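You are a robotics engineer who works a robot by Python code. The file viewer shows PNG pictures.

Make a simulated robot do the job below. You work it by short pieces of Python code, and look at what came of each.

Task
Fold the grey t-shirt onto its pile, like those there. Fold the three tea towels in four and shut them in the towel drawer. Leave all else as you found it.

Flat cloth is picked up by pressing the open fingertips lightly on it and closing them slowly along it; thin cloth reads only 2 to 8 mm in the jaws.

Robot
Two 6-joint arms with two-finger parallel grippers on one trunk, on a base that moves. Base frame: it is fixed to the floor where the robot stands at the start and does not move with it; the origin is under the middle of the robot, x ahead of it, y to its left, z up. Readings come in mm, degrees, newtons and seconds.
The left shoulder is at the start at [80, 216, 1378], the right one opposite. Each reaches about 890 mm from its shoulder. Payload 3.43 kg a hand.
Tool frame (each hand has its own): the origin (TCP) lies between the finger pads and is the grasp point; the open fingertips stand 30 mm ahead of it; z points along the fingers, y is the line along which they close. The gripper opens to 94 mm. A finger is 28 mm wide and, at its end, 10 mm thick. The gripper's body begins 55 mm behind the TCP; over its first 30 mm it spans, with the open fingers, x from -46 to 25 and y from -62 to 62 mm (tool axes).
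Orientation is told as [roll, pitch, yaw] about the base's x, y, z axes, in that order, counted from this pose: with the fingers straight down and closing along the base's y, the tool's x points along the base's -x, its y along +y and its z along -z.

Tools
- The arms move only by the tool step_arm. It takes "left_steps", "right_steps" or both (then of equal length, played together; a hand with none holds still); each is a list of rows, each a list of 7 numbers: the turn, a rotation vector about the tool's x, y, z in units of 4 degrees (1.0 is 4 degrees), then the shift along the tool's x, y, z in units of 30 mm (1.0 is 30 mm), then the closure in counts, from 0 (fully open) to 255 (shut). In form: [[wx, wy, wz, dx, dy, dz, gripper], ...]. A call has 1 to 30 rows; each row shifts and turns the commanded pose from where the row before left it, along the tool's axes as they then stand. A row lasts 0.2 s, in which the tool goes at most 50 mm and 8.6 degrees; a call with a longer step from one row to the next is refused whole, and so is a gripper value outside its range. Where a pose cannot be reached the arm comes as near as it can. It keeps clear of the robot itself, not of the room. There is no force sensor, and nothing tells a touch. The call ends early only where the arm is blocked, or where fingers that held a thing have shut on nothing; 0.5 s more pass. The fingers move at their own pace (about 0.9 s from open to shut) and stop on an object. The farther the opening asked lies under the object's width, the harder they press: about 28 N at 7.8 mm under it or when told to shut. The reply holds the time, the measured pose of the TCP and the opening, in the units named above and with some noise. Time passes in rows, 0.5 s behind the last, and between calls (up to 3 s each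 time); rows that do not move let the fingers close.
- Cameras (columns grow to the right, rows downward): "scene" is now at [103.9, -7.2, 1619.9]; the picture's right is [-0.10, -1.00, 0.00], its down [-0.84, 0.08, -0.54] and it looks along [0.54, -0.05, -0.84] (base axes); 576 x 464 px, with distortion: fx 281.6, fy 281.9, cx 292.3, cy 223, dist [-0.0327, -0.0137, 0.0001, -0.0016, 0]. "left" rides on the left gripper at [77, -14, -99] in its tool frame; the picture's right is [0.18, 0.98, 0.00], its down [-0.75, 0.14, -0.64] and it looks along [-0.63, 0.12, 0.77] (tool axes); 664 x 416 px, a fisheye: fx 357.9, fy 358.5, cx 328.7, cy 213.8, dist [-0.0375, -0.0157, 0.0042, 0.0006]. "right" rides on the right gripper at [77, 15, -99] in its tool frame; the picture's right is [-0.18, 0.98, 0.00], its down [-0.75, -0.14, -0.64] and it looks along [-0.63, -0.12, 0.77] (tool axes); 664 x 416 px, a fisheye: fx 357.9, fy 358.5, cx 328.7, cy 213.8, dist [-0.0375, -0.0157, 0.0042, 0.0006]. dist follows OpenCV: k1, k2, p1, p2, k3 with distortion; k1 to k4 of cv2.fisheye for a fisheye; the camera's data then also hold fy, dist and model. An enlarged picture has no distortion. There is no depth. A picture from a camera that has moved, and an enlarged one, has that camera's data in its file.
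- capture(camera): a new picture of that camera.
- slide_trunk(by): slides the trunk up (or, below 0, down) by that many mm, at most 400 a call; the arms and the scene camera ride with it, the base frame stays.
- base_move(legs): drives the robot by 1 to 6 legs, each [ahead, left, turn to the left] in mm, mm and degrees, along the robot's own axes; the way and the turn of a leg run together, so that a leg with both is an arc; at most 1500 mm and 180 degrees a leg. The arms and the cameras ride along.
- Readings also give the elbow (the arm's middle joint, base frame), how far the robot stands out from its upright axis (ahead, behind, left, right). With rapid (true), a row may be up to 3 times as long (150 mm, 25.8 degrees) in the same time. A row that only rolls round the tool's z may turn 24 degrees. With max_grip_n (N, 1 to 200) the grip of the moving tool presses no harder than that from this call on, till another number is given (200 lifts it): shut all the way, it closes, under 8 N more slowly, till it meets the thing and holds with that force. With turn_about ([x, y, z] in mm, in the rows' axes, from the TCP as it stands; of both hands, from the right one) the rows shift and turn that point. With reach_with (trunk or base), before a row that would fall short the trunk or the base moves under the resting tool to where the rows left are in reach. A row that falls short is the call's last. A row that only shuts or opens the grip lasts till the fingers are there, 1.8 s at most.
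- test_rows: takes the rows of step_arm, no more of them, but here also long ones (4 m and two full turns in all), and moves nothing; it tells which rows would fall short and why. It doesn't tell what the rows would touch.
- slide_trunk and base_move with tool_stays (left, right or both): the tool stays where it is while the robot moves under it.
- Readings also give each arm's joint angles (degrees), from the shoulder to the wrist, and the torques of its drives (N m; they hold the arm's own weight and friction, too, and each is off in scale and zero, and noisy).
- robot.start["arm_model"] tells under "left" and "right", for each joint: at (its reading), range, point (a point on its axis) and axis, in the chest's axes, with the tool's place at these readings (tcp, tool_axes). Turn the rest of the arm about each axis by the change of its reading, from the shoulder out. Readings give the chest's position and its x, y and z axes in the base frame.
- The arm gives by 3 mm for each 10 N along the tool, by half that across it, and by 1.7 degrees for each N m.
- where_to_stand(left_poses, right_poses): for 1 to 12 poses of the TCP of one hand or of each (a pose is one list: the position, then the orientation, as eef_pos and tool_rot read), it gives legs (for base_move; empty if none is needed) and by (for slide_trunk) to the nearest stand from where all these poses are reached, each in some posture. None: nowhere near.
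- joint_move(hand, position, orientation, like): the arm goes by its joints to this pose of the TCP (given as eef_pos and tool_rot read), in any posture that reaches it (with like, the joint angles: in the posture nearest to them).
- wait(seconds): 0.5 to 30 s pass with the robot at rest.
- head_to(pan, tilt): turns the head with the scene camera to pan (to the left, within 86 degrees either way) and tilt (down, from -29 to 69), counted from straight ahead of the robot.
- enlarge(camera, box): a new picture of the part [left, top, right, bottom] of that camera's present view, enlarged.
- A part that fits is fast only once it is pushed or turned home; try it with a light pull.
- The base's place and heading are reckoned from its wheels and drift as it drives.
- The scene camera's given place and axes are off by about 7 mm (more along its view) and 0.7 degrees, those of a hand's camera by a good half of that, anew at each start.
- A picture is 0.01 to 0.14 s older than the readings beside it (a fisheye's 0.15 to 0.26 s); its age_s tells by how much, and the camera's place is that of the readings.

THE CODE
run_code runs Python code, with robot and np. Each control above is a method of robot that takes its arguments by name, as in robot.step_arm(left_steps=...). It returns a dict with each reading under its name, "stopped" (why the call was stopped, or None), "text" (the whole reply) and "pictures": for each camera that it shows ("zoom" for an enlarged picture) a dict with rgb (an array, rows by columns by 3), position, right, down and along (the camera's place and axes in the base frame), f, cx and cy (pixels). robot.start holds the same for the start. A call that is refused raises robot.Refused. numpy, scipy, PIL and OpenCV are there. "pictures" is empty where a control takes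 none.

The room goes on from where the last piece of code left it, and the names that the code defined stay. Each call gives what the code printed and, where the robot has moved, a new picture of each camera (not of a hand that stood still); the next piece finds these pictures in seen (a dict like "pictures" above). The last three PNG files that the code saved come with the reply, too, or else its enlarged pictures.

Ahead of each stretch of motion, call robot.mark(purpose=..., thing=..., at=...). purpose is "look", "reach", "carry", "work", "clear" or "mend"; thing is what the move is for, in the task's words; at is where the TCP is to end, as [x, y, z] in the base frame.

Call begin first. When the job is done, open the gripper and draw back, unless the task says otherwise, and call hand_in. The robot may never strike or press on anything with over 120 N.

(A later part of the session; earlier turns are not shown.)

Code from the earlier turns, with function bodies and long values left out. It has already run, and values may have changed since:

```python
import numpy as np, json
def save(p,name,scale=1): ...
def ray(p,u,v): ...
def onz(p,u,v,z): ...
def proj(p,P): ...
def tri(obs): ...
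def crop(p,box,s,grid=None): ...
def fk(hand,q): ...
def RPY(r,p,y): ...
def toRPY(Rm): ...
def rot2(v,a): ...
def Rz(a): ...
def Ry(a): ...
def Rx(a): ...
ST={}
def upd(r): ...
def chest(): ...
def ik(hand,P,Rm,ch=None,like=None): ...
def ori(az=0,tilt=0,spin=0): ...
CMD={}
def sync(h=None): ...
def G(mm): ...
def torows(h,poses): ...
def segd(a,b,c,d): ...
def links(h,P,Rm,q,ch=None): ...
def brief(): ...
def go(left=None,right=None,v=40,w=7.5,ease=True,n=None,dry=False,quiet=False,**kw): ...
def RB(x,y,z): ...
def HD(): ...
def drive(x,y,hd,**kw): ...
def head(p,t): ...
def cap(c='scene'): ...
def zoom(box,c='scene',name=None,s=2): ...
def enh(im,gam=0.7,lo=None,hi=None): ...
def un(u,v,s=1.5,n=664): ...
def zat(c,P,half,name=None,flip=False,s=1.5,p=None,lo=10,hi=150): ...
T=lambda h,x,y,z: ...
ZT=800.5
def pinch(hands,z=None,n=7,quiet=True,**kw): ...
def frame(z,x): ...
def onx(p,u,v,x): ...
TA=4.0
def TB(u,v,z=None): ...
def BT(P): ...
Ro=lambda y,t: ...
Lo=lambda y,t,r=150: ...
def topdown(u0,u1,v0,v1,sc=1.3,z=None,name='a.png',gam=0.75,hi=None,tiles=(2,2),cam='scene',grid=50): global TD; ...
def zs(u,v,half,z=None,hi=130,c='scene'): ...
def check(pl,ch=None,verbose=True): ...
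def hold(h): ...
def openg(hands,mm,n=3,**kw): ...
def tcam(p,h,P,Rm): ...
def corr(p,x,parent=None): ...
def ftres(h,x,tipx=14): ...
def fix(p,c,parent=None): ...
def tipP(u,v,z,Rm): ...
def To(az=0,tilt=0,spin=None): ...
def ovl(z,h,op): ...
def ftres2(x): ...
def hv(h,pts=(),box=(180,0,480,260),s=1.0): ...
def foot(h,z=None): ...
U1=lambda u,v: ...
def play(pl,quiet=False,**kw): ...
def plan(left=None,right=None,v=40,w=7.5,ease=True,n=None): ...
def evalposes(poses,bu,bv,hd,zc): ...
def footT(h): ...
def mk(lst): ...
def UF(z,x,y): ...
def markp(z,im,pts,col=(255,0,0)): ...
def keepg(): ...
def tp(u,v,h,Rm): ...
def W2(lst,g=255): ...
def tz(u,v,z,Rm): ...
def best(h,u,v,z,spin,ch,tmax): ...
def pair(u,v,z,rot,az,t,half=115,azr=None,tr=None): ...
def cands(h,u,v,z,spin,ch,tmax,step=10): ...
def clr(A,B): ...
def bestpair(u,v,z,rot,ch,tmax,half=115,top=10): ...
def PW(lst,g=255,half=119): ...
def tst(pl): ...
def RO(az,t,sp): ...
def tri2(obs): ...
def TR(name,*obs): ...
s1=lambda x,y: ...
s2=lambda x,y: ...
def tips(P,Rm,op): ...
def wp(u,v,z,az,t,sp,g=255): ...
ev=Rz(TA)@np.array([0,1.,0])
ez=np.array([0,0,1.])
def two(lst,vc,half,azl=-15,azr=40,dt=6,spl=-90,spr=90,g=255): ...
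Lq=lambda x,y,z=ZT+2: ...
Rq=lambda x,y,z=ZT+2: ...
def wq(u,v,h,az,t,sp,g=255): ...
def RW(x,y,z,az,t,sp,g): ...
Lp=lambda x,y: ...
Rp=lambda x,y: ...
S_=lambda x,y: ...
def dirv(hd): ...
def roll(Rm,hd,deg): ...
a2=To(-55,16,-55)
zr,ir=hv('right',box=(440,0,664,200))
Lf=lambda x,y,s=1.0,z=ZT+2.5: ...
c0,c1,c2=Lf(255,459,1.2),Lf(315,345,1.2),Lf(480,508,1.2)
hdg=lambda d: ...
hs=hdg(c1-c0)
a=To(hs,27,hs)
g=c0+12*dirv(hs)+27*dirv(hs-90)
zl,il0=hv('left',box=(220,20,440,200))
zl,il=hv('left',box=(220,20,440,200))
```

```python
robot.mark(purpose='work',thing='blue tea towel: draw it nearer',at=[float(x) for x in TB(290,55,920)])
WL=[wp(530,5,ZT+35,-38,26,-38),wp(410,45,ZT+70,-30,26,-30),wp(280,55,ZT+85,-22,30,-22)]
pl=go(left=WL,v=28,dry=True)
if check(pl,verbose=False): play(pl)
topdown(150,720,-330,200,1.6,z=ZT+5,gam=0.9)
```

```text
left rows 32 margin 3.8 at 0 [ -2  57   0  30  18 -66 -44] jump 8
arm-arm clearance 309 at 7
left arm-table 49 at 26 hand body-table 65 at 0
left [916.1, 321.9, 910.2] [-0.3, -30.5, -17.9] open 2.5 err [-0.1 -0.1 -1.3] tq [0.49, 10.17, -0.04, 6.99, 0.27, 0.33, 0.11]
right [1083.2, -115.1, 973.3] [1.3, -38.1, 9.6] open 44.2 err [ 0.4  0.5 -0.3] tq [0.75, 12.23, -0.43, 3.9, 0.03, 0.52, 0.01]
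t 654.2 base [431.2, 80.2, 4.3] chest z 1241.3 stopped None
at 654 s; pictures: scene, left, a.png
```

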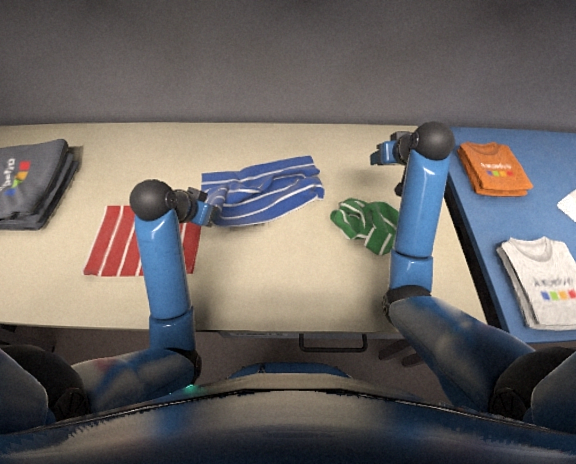

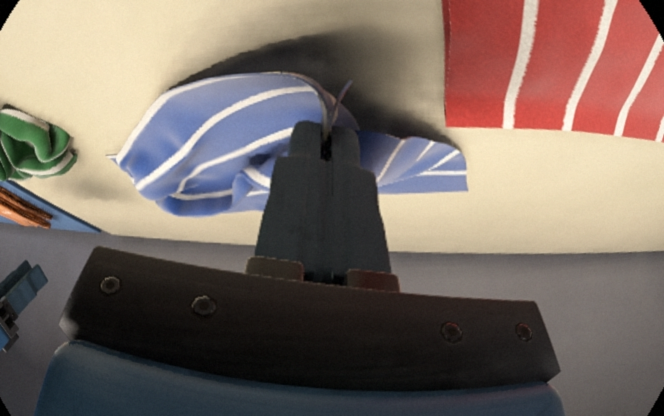

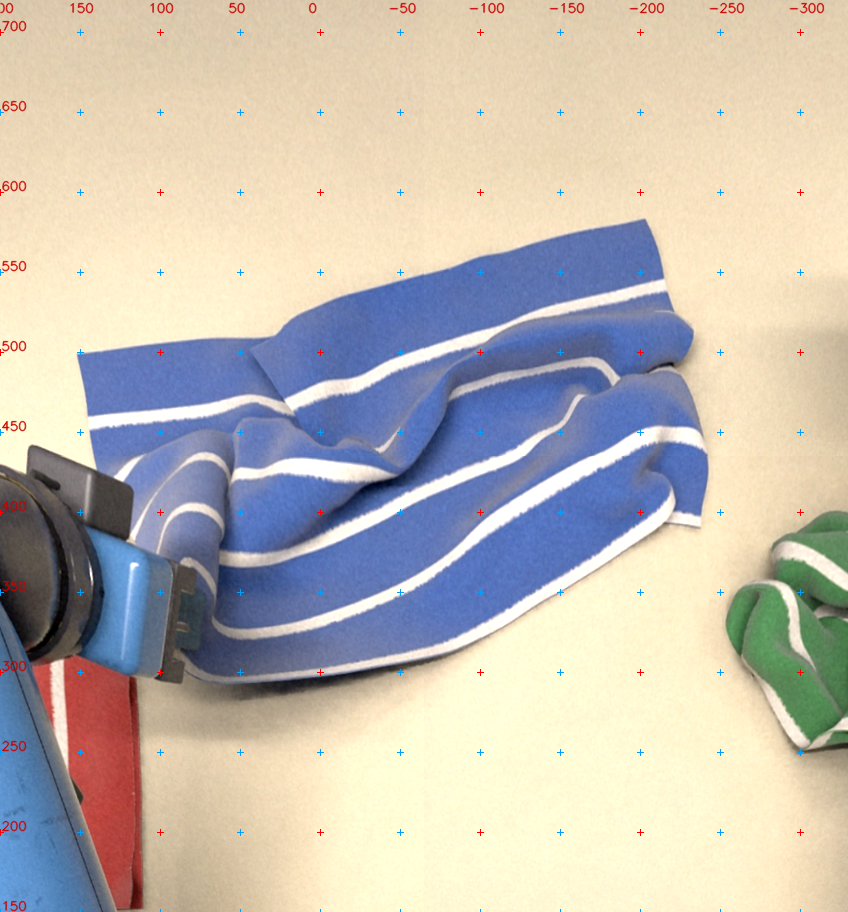

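```python
robot.mark(purpose='mend',thing='blue tea towel: lay the corner down for the other hand',at=[float(x) for x in TB(262,10,835)])
a=To(20,24,20)
WL=[wp(270,30,ZT+45,0,27,0),(tipP(258,8,ZT+5,a),a,255)]
pl=go(left=WL,v=22,dry=True)
if check(pl,verbose=False):
    play(pl,quiet=True)
    openg(['left'],34,n=3)
    robot.mark(purpose='reach',thing='blue tea towel: two neighbouring corners',at=[float(x) for x in TB(480,120,835)])
    upd(robot.slide_trunk(by=60)); sync()
    WL=[wp(330,90,ZT+100,5,22,10,G(42)),wp(455,135,ZT+70,5,8,8,G(42))]
    WR=[wp(350,-270,ZT+180,20,34,15,G(42)),wp(262,-110,ZT+130,35,26,22,G(42))]
    go(left=WL,right=WR,v=44)
topdown(150,720,-330,220,1.6,z=ZT+3,gam=0.9)
```

```text
left rows 7 margin 7.9 at 0 [   3    6    0  129   11 -107  -16] jump 9
arm-arm clearance 277 at 6
left arm-table 62 at 6 hand body-table 73 at 6
left rows 16 margin 8.9 at 9 [   5   23    0  100    0 -106    4] jump 8
right rows 16 margin 8.7 at 12 [ -24   14    0  120    3 -106    5] jump 3
arm-arm clearance 124 at 15
left arm-table 105 at 4 hand body-table 136 at 0
right arm-table 107 at 10 hand body-table 190 at 15
left [1095.1, 408.7, 901.5] [-0.6, -8.2, 12.1] open 42.3 err [-0.3 -0.1  1.3] tq [1.06, 19.55, 0.21, 8.66, 0.09, 0.01, 0.06]
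right [913.3, 143.8, 959.9] [6.5, -25.1, 24.4] open 44.2 err [-0.5  0.5  2.4] tq [1.28, 9.85, -0.72, 3.93, 0.04, 0.36, 0.02]
t 662.1 base [431.2, 80.2, 4.3] chest z 1300.6 stopped None
at 662 s; pictures: scene, right, left, a.png
```

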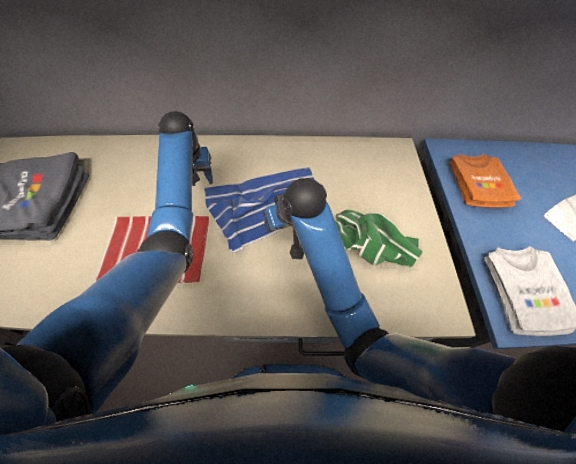

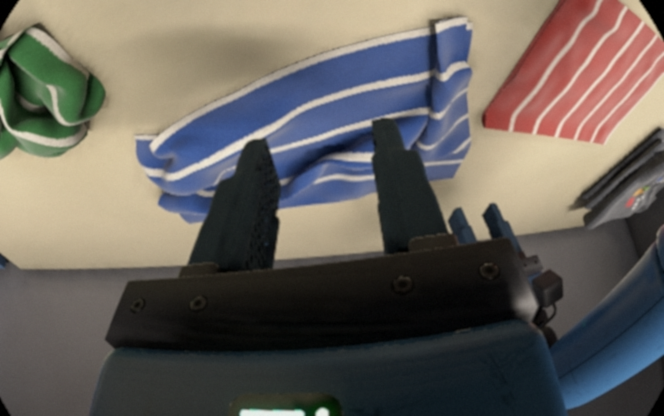

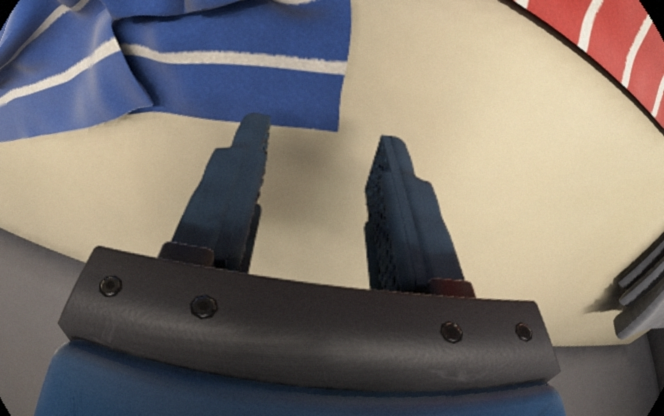

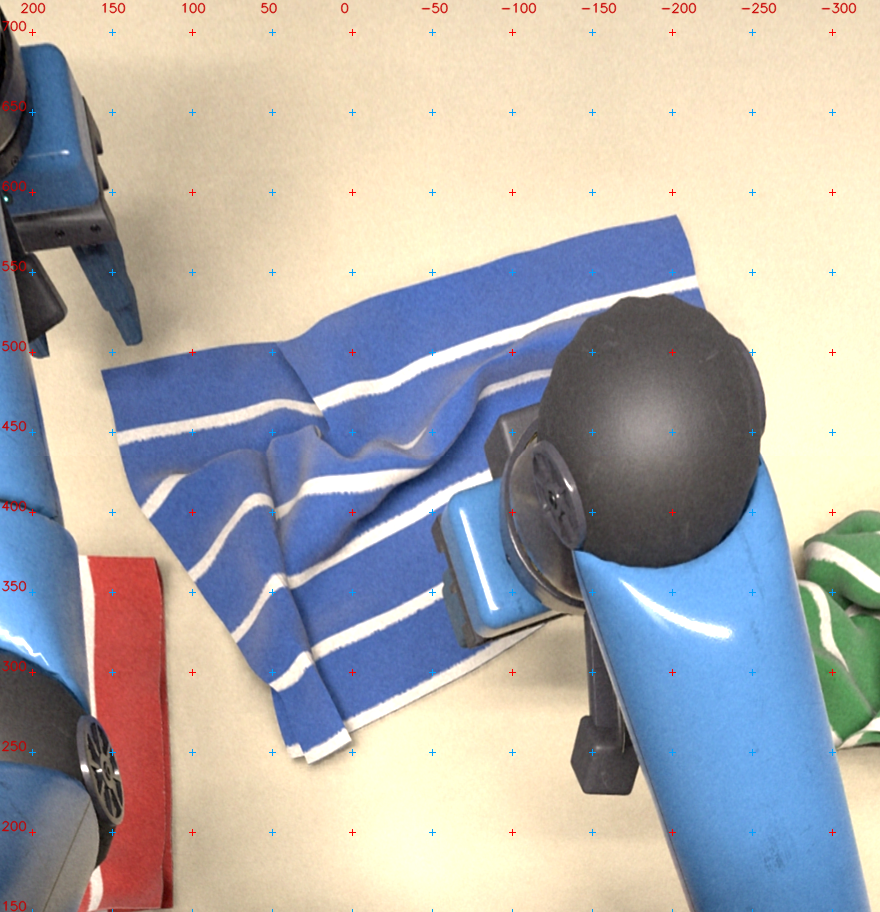

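```python
zr,ir=hv('right',box=(390,0,510,110)); zl,il=hv('left',box=(230,20,410,180))
save(np.hstack([il,ir]),'b.png',1)
zS,imS=zs(280,25,26,z=808,hi=220); save(imS,'a.png',1.3)
```

```text
at 662 s; pictures: b.png, a.png
```

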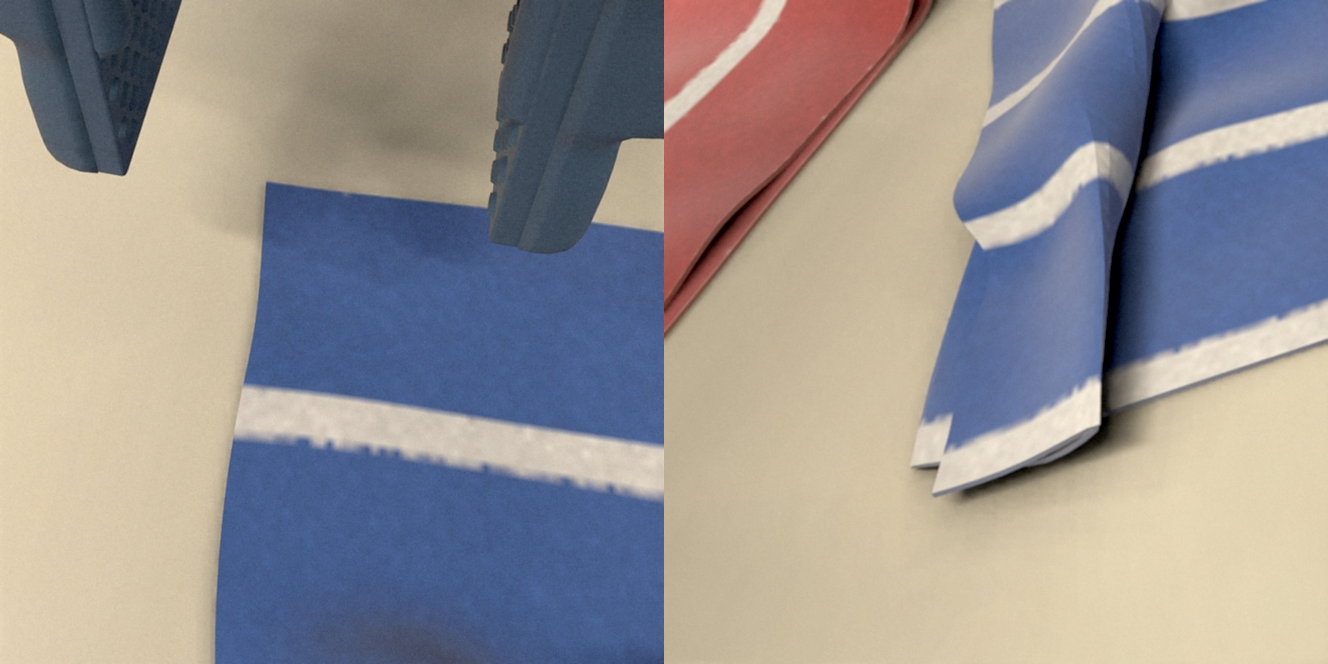

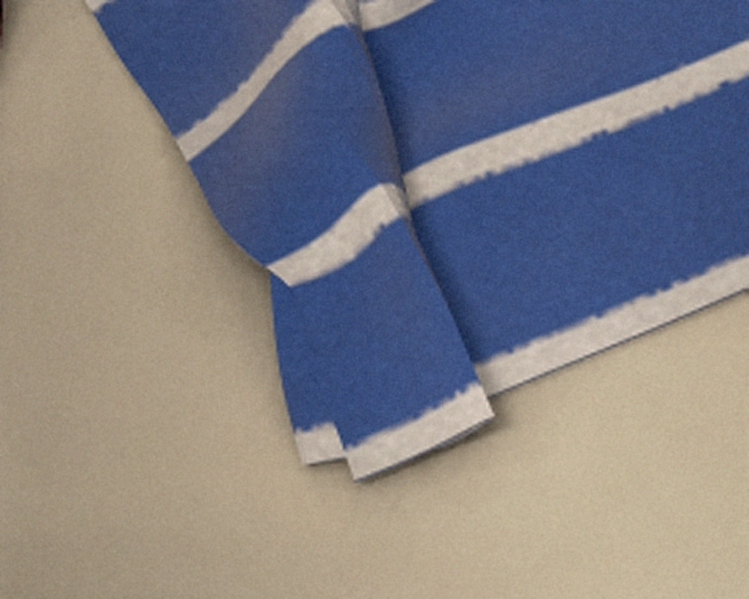

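```python
S_=lambda x,y:(zS,x/1.3,y/1.3)
k0=BT(TR('top corner',Rp(932,495),S_(355,481))); k1=BT(TR('ridge end',Rp(1100,430),S_(494,415))); k2=BT(TR('ridge #1',Rp(1103,143),S_(392,184))); k3=BT(TR('low corner',Rp(911,467),S_(306,464))); k4=BT(TR('edge #1',Rp(975,237),S_(281,277)))
print([Rq(911,467,z) for z in (803,806)])
c0,c1,c2=Lf(266,182),Lf(240,415),Lf(660,232); print(c0,c1,c2,hdg(c0-c1),hdg(c2-c0))
```

```text
top corner [243.  28. 802.] [0.2 0.2]
ridge end [256.   0. 805.] [0.6 0.6]
ridge #1 [304.  25. 818.] [0.1 0.1]
low corner [249.  40. 797.] [0.3 0.3]
edge #1 [286.  47. 809.] [0.2 0.2]
[array([246.,  34., 803.]), array([244.,  31., 806.])]
[487.41455657 152.94887762] [444.44842216 141.93925336] [501.85170774  81.12115008] 14.372218477635608 -78.63515630183375
at 662 s; pictures: none, as the robot has not moved
```

```python
sync()
a=To(14,3,14); b=To(26,12,26)
gl=c0-19*dirv(14)+27*dirv(-76); gr=np.array([270.,10])-14*dirv(26)
PL=tz(*gl,ZT-0.6,a); PR=tipP(*gr,ZT+3.5,b)
print(evalposes([(PL,a,PR,b)],*BT(ST['chest position'])[:2],HD()-TA,1300.6),ik('left',PL,a),ik('right',PR,b))
go(left=[(PL+ez*40,a,G(42)),(PL+ez*22,a,G(42))],right=[(PR+ez*65-ev*25,To(30,16,26),G(38)),(PR+ez*28,b,G(38))],v=35)
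zl,il=hv('left',tips(PL,a,42),box=(180,0,480,240)); zr,ir=hv('right',tips(PR,b,38),box=(180,0,480,240))
save(np.hstack([il,ir]),'b.png',1)
```

```text
(np.float64(3.8), 29) (array([  4.3411678 ,  52.98947651,   0.        ,  29.58761913,
        -0.48857829, -79.61177376,   9.4163274 ]), np.float64(3.792355507048512)) (array([-42.43670833,  27.43601714,   0.        ,  76.48484645,
        -3.44729106, -92.41121047,  16.26194266]), np.float64(22.58878953496118))
left rows 7 margin 8.0 at 6 [  4  51   0  37   0 -85   9] jump 6
right rows 7 margin 8.7 at 0 [ -31   15    0  116    2 -106   10] jump 7
arm-arm clearance 19 at 6
left arm-table 201 at 0 hand body-table 105 at 6
right arm-table 111 at 0 hand body-table 112 at 6
left [1120.0, 397.5, 851.5] [0.3, -3.0, 17.7] open 42.3 err [ 0.7 -0.  -0.4] tq [0.71, 21.85, 0.13, 8.24, 0.05, -0.16, 0.07]
right [917.7, 268.6, 863.5] [-0.2, -12.1, 30.1] open 38.1 err [-0.3  0.1 -0.8] tq [0.62, 12.94, -0.48, 4.58, -0.11, 0.21, 0.08]
t 664.2 base [431.2, 80.2, 4.3] chest z 1300.6 stopped None
at 664 s; pictures: scene, right, left, b.png
```

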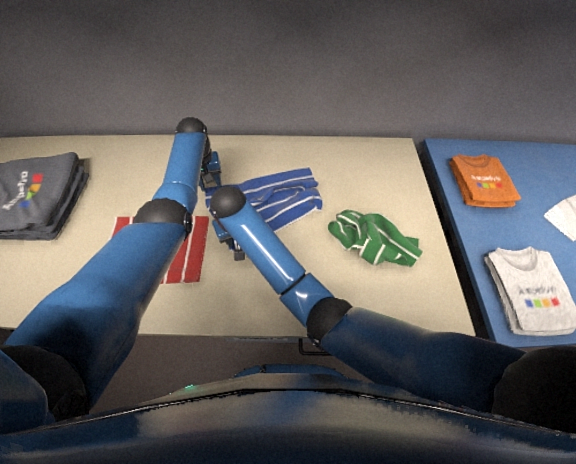

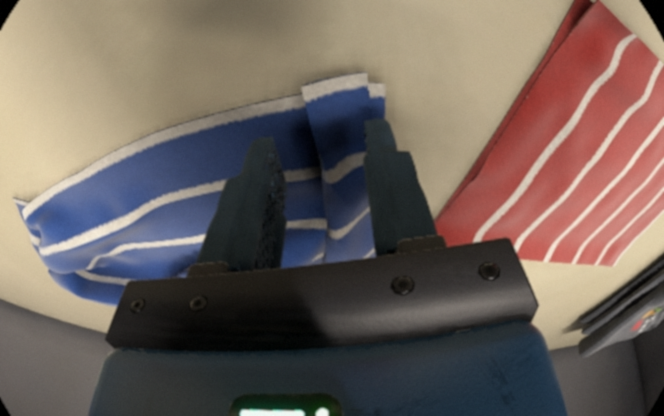

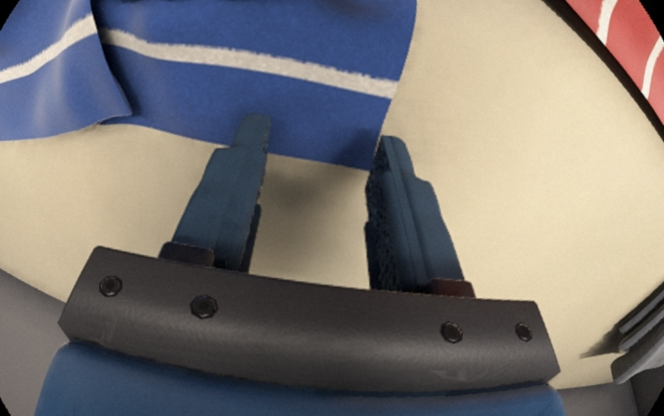

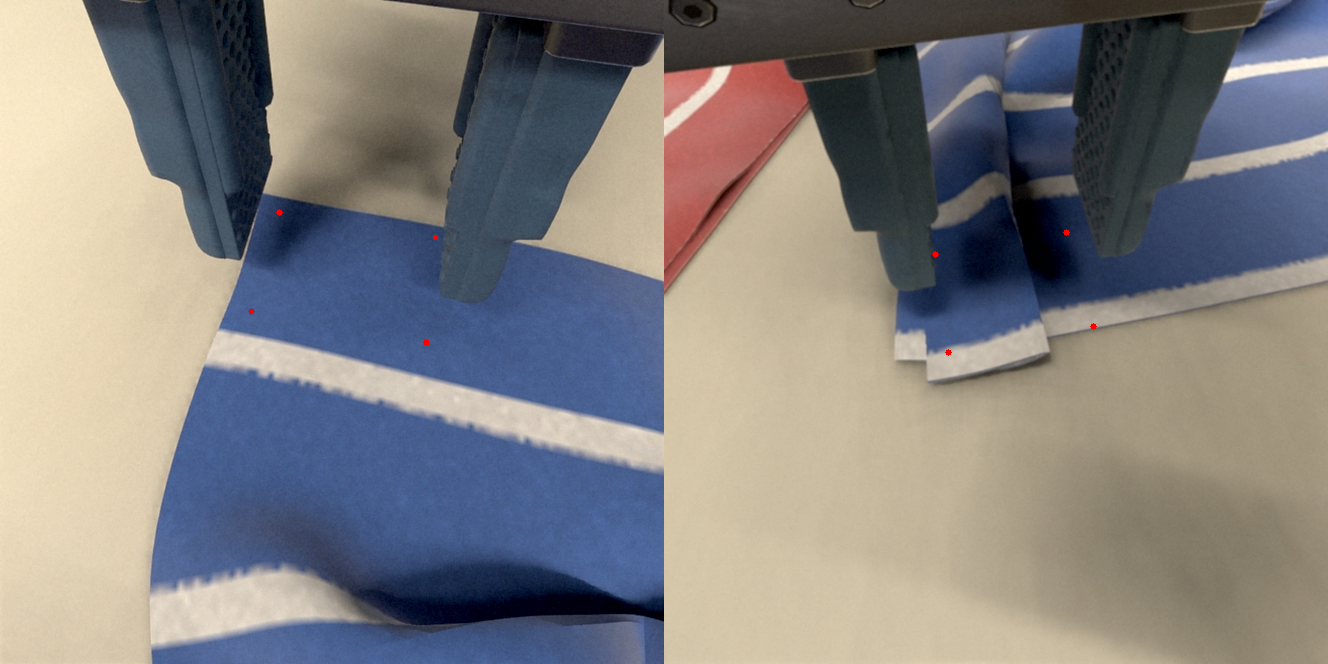

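```python
PR=tipP(*(gr+4*dirv(26)),ZT+4,b)
go(left=[(PL,a,G(42))],right=[(PR,b,G(38))],v=12,quiet=True)
robot.mark(purpose='work',thing='blue tea towel: pinch two corners',at=[float(x) for x in PL])
pinch(['left','right'],n=6)
zl,il=hv('left',box=(200,20,460,220)); zr,ir=hv('right',box=(200,20,460,220))
save(np.hstack([il,ir]),'b.png',1)
```

```text
pinch [('left', 6.7, [1119.9, 397.4, 832.4]), ('right', 2.5, [921.2, 270.6, 836.4])]
at 682 s; pictures: scene, right, left, b.png
```

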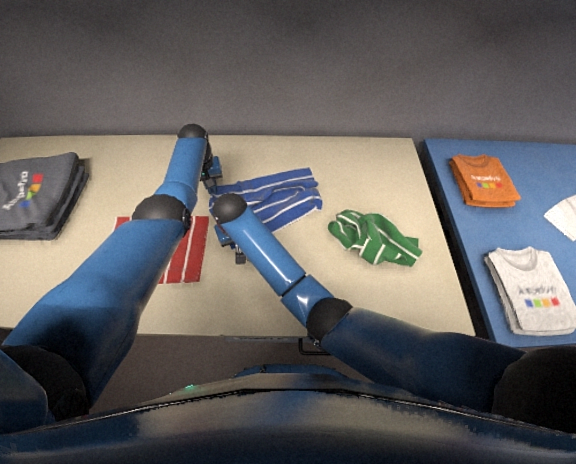

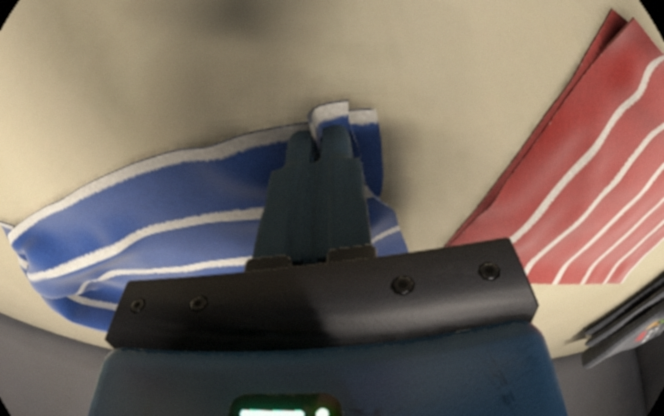

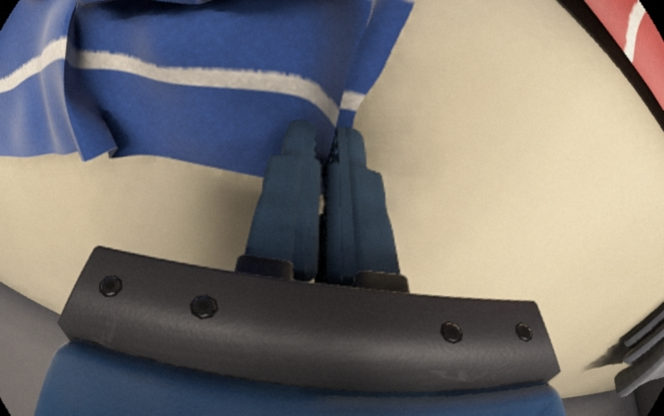

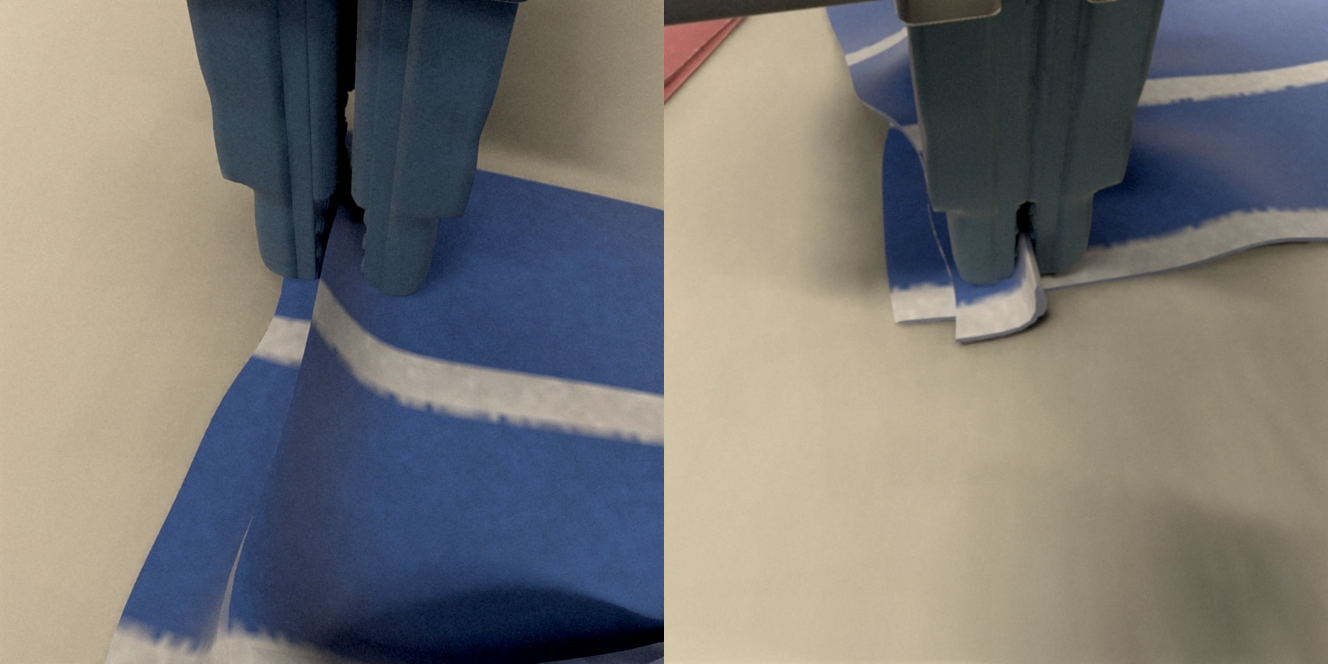

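```python
WL=[wp(462,122,ZT+35,14,10,20),wp(410,100,ZT+130,15,30,48),wp(335,55,ZT+222,16,48,88)]
WR=[wp(268,-8,ZT+35,26,16,32),wp(280,-100,ZT+130,18,32,58),wp(335,-186,ZT+222,8,48,91)]
pl=go(left=WL,right=WR,v=32,w=8,n=15,dry=True); tst(pl)
```

```text
left rows 15 margin 10.9 at 0 [  4  48   0  42  -1 -84  11] jump 17
right rows 15 margin 15.5 at 8 [-34  13   0 120 -12 -99 -36] jump 8
arm-arm clearance 24 at 0
left arm-table 105 at 13 hand body-table 92 at 0
right arm-table 108 at 14 hand body-table 91 at 0
every row is in reach
at 682 s; pictures: scene
```

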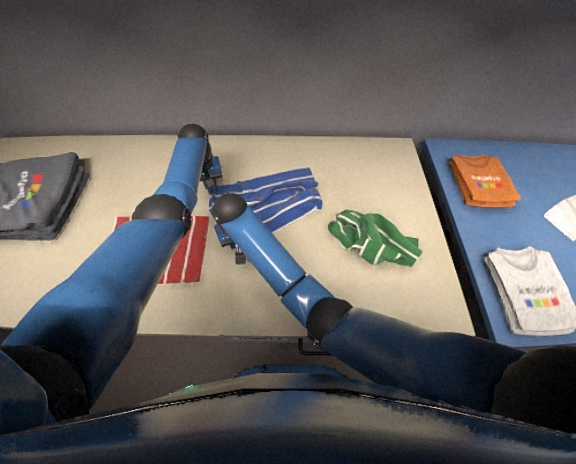

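```python
robot.mark(purpose='work',thing='blue tea towel: lift and spread it',at=[float(x) for x in WL[-1][0]+ez*205])
go(left=WL,right=WR,n=20,quiet=True); brief()
upd(robot.slide_trunk(by=205)); sync(); brief()
zS,imS=zs(335,-65,95,z=1040,hi=200); save(imS,'a.png',1.5)
```

```text
left [964.4, 313.5, 1042.8] [-46.7, -13.5, 97.7] open 2.5 err [ 0.  -0.1  0.2] tq [1.18, 11.4, 0.14, 7.39, -0.09, 0.64, 0.09]
right [980.5, 76.5, 1041.8] [-48.2, -5.2, 97.3] open 2.5 err [ 0.1  0.3 -0.8] tq [0.48, 8.92, -0.46, 3.91, -0.26, 0.69, 0.0]
t 686.8 base [431.2, 80.2, 4.3] chest z 1300.6 stopped None
left [964.7, 313.2, 1246.4] [-46.6, -13.6, 97.6] open 2.5 err [0. 0. 0.] tq [0.93, 11.46, 0.31, 7.45, -0.26, 0.65, 0.06]
right [980.7, 76.2, 1246.4] [-48.1, -5.3, 97.3] open 2.5 err [0. 0. 0.] tq [1.07, 9.16, -0.52, 4.03, -0.24, 0.6, -0.07]
t 690.1 base [431.2, 80.2, 4.3] chest z 1505.3 stopped None
at 691 s; pictures: scene, right, left, a.png
```

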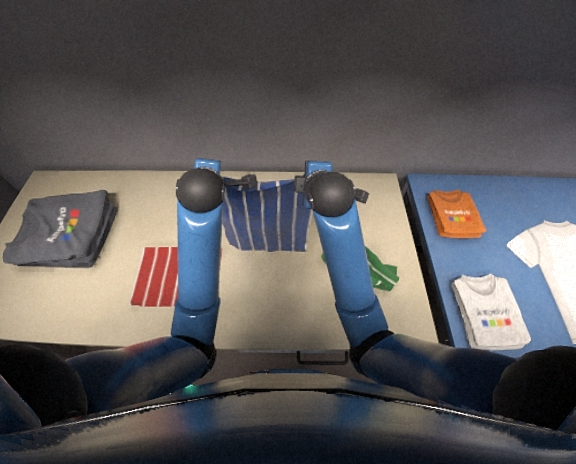

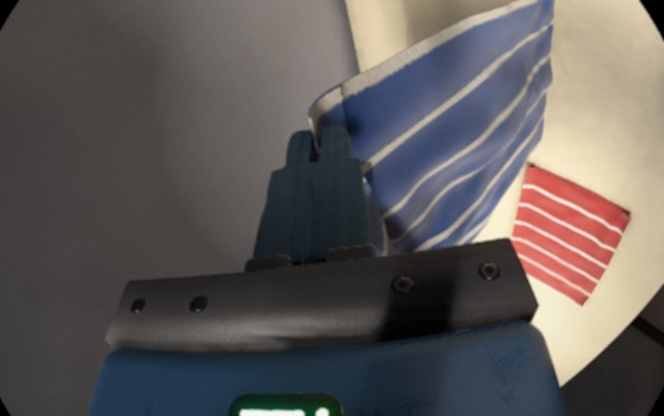

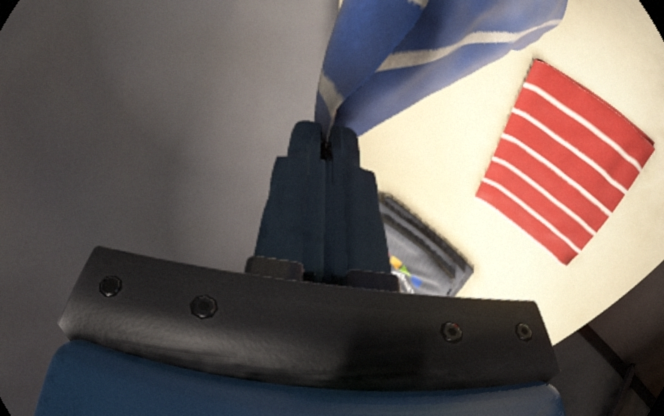

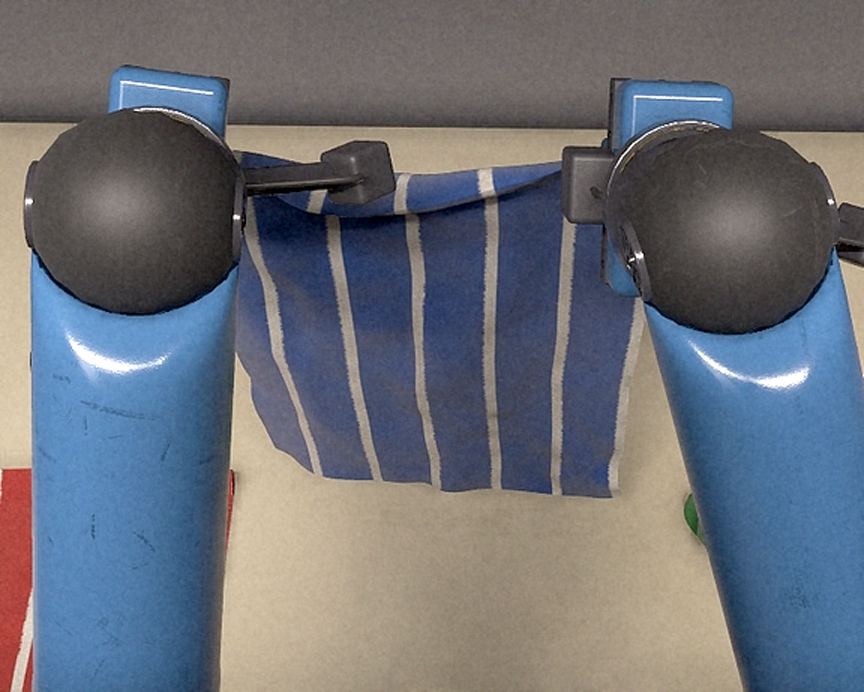

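```python
robot.mark(purpose='work',thing='blue tea towel: lay it down and fold it in half',at=[float(x) for x in TB(290,60,990)])
B=TB(-520,-115,0); drive(B[0],B[1],TA)
print([BT(T(h,0,0,30)).round() for h in('left','right')],BT(ST['chest position']))
def twoB(lst,vc,half,g=255,azl=16,azr=8,spl=88,spr=91):
    return dict(left=[wp(u,vc+half,ZT+h,azl,t,spl,g) for u,h,t in lst],right=[wp(u,vc-half,ZT+h,azr,t,spr,g) for u,h,t in lst])
W=twoB([(0,418,44),(-38,382,38),(40,368,40),(130,312,42),(215,245,46),(275,185,52)],-62,123.5)
pl=go(**W,v=26,dry=True); tst(pl)
```

```text
left [680.7, 326.4, 1248.0] [-46.7, -13.5, 97.8] open 2.5 err [0. 0. 0.] tq [0.88, 10.87, -0.12, 7.27, -0.21, 0.79, 0.13]
right [697.2, 88.9, 1247.5] [-48.0, -5.3, 97.4] open 2.5 err [0. 0. 0.] tq [0.88, 9.18, -0.89, 3.95, -0.23, 0.67, 0.01]
t 694.4 base [148.5, 92.4, 4.6] chest z 1505.3 stopped None
[array([  53.,   88., 1228.]), array([  53., -153., 1228.])] [-516.3540062  -116.06369064 1505.3       ]
left rows 30 margin 6.9 at 6 [ -17    1    0  140  -21 -106   93] jump 8
right rows 30 margin 8.6 at 5 [ -25    4    0  138  -12 -103  -72] jump 8
arm-arm clearance 73 at 0
left arm-table 275 at 29 hand body-table 185 at 29
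right arm-table 275 at 29 hand body-table 186 at 29
every row is in reach
at 695 s; pictures: scene, right, left
```

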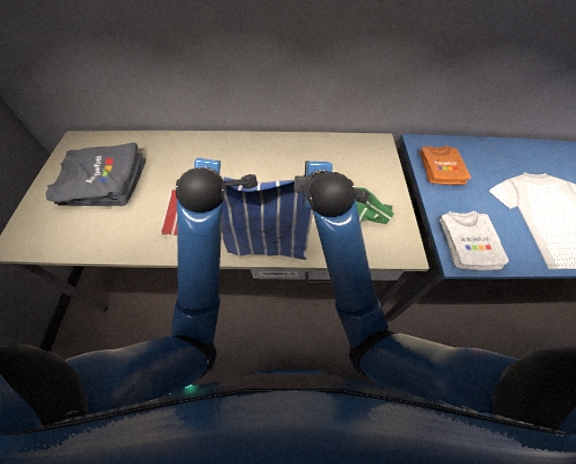

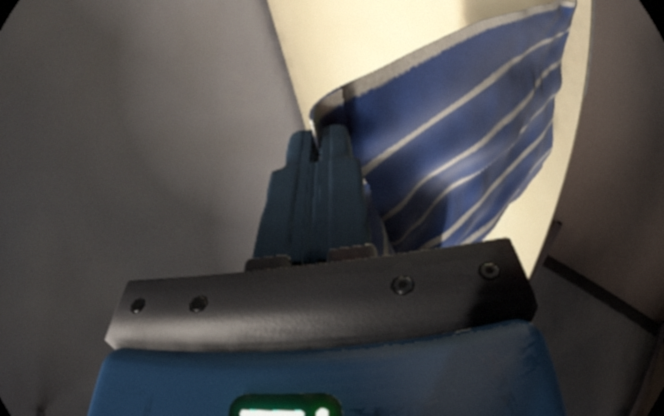

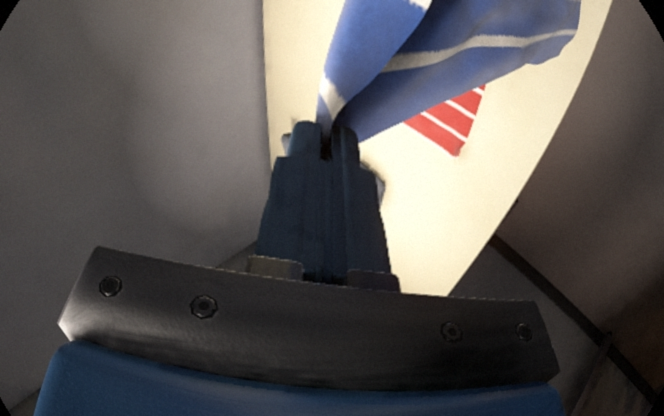

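```python
play(pl)
topdown(-60,480,-290,170,1.7,z=ZT+2,gam=0.9)
```

```text
left [904.0, 315.6, 1002.9] [-50.2, -14.0, 98.8] open 2.5 err [ 1.2  0.2 -1.1] tq [1.11, 18.92, 0.12, 9.19, -0.27, 0.44, 0.07]
right [920.9, 72.2, 1003.3] [-51.4, -5.3, 97.5] open 2.5 err [ 1.8 -0.  -0.7] tq [1.21, 14.94, -0.36, 4.6, -0.1, 0.64, -0.06]
t 705.1 base [148.9, 92.4, 4.6] chest z 1505.3 stopped None
at 706 s; pictures: scene, right, left, a.png
```

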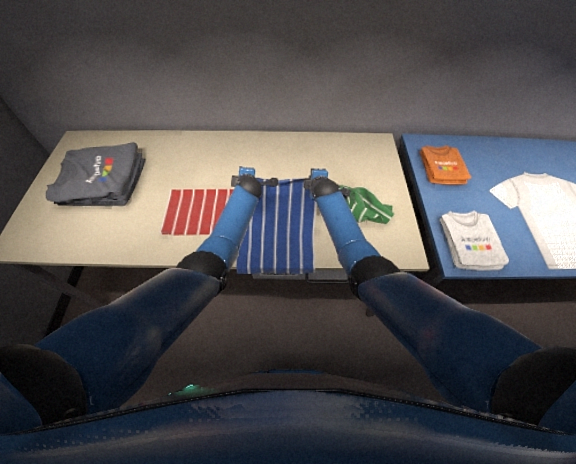

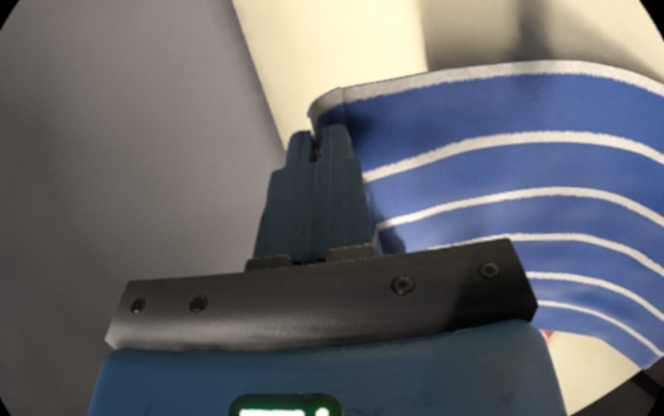

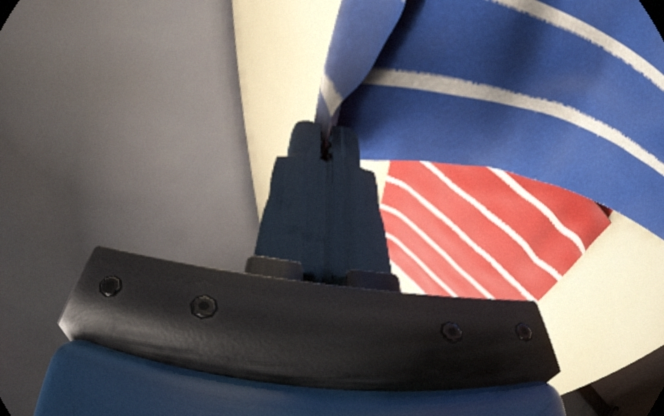

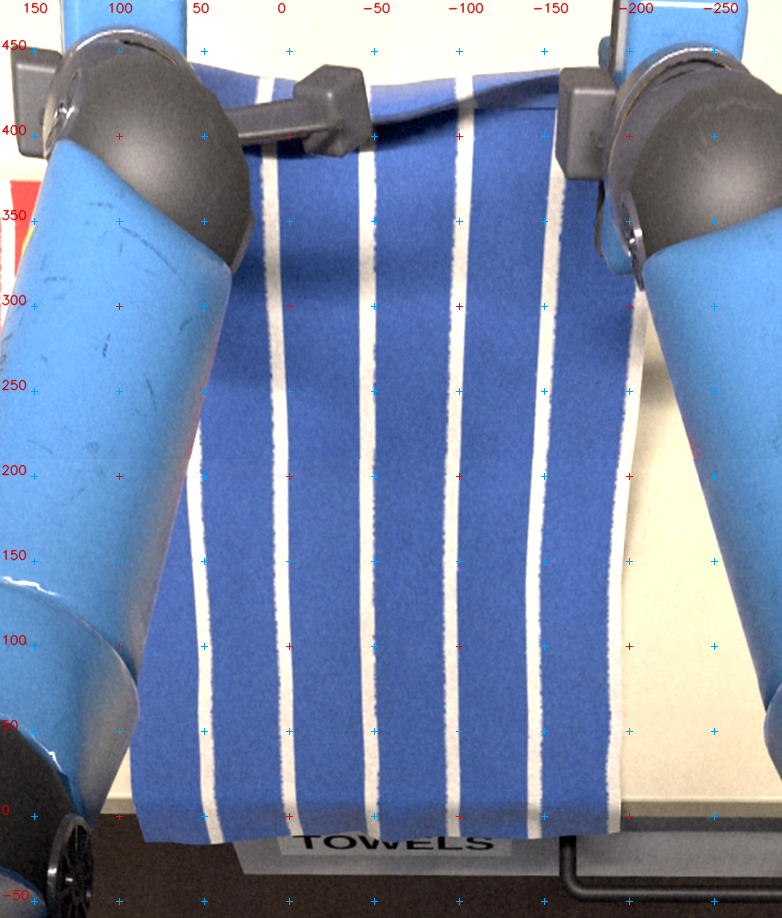

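```python
upd(robot.base_move(legs=[[52,0,0]])); sync()
print([BT(T(h,0,0,30)).round() for h in('left','right')],BT(ST['chest position']))
topdown(-30,300,-250,150,2.0,z=ZT+2,gam=0.9)
zr,ir=hv('right',box=(480,40,664,400)); save(ir,'b.png',1)
```

```text
[array([330.,  62., 983.]), array([ 329., -186.,  983.])] [-460.2971986  -115.77330851 1505.3       ]
at 708 s; pictures: scene, right, left, a.png, b.png
```

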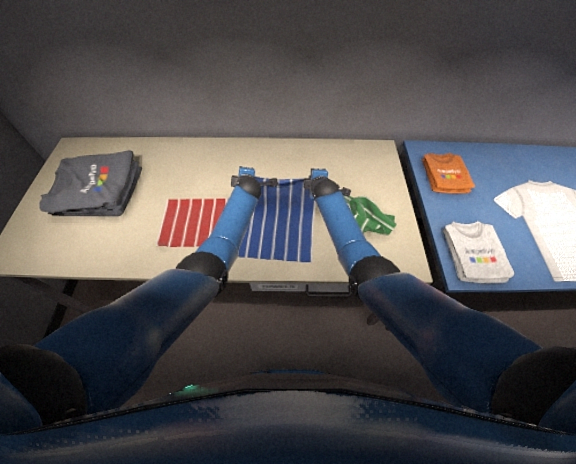

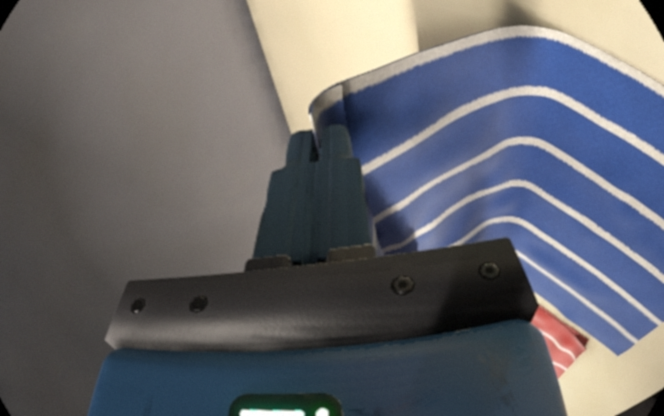

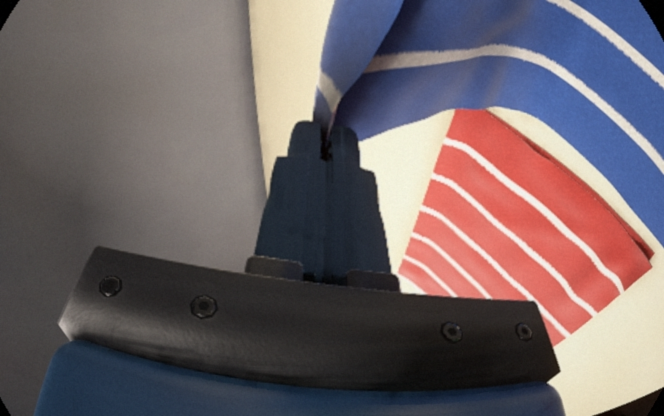

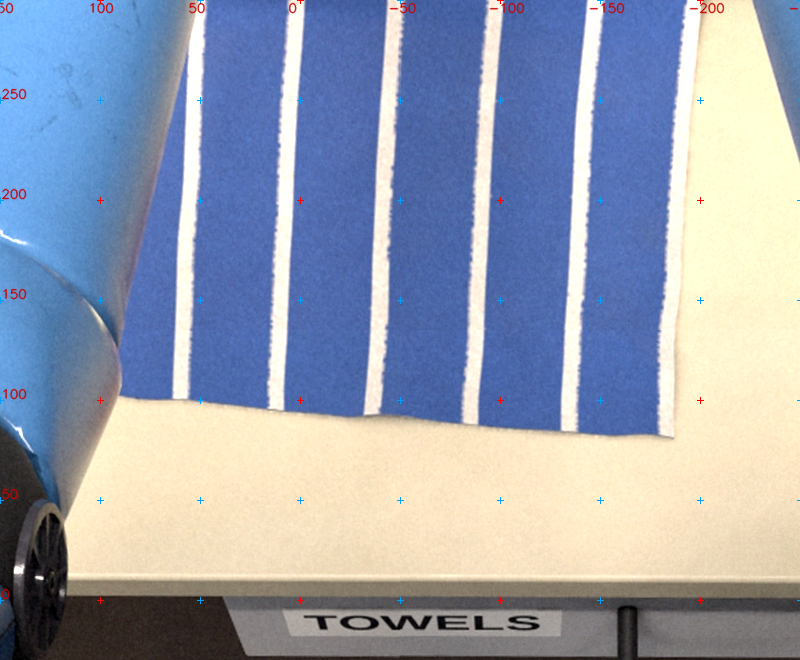

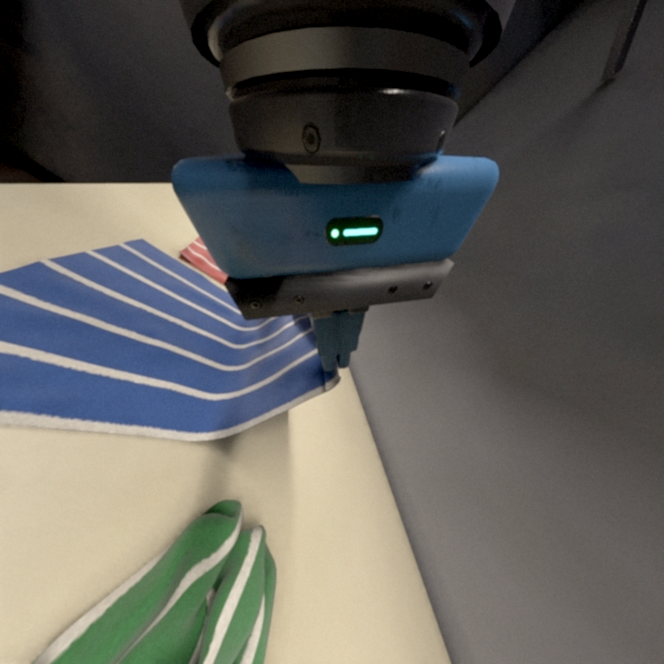

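```python
def pairB(lst,half,g=255,spl=88,spr=91):
    L_=[];R_=[]
    for u,v,h,t,rot,azl,azr in lst:
        d=Rz(rot)@np.array([0,half,0.])
        L_.append(wp(u+d[0],v+d[1],ZT+h,azl+rot,t,spl+rot,g)); R_.append(wp(u-d[0],v-d[1],ZT+h,azr+rot,t,spr+rot,g))
    return dict(left=L_,right=R_)
W=pairB([(286,-60,158,46,-2,14,7),(230,-56,104,38,-3,10,6),(180,-52,54,31,-4,6,4),(156,-50,30,28,-4,3,3)],123.5)
pl=go(**W,v=22,dry=True)
if check(pl,verbose=False): play(pl)
topdown(20,380,-250,170,1.8,z=ZT+4,gam=0.9)
zl,il=hv('left',box=(100,0,560,300)); zr,ir=hv('right',box=(100,0,560,300))
save(np.hstack([il,ir]),'b.png',1)
```

```text
left rows 12 margin 14.4 at 0 [-10  33   0  46 -33 -36 116] jump 6
right rows 12 margin 15.7 at 0 [-13  33   0  47 -10 -30 -71] jump 5
arm-arm clearance 77 at 0
left arm-table 183 at 11 hand body-table 75 at 11
right arm-table 182 at 11 hand body-table 76 at 11
left [799.0, 326.9, 858.0] [-28.0, -2.5, 88.6] open 2.5 err [-1.   0.1  1. ] tq [0.25, 13.66, 0.06, 7.83, 0.1, 0.28, 0.13]
right [798.8, 80.2, 858.1] [-28.2, -0.7, 91.1] open 2.5 err [-1.2  0.4  1.1] tq [1.06, 11.73, -0.29, 4.51, -0.17, 0.29, -0.07]
t 710.9 base [202.8, 96.5, 4.6] chest z 1505.3 stopped None
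at 711 s; pictures: scene, right, left, a.png, b.png
```

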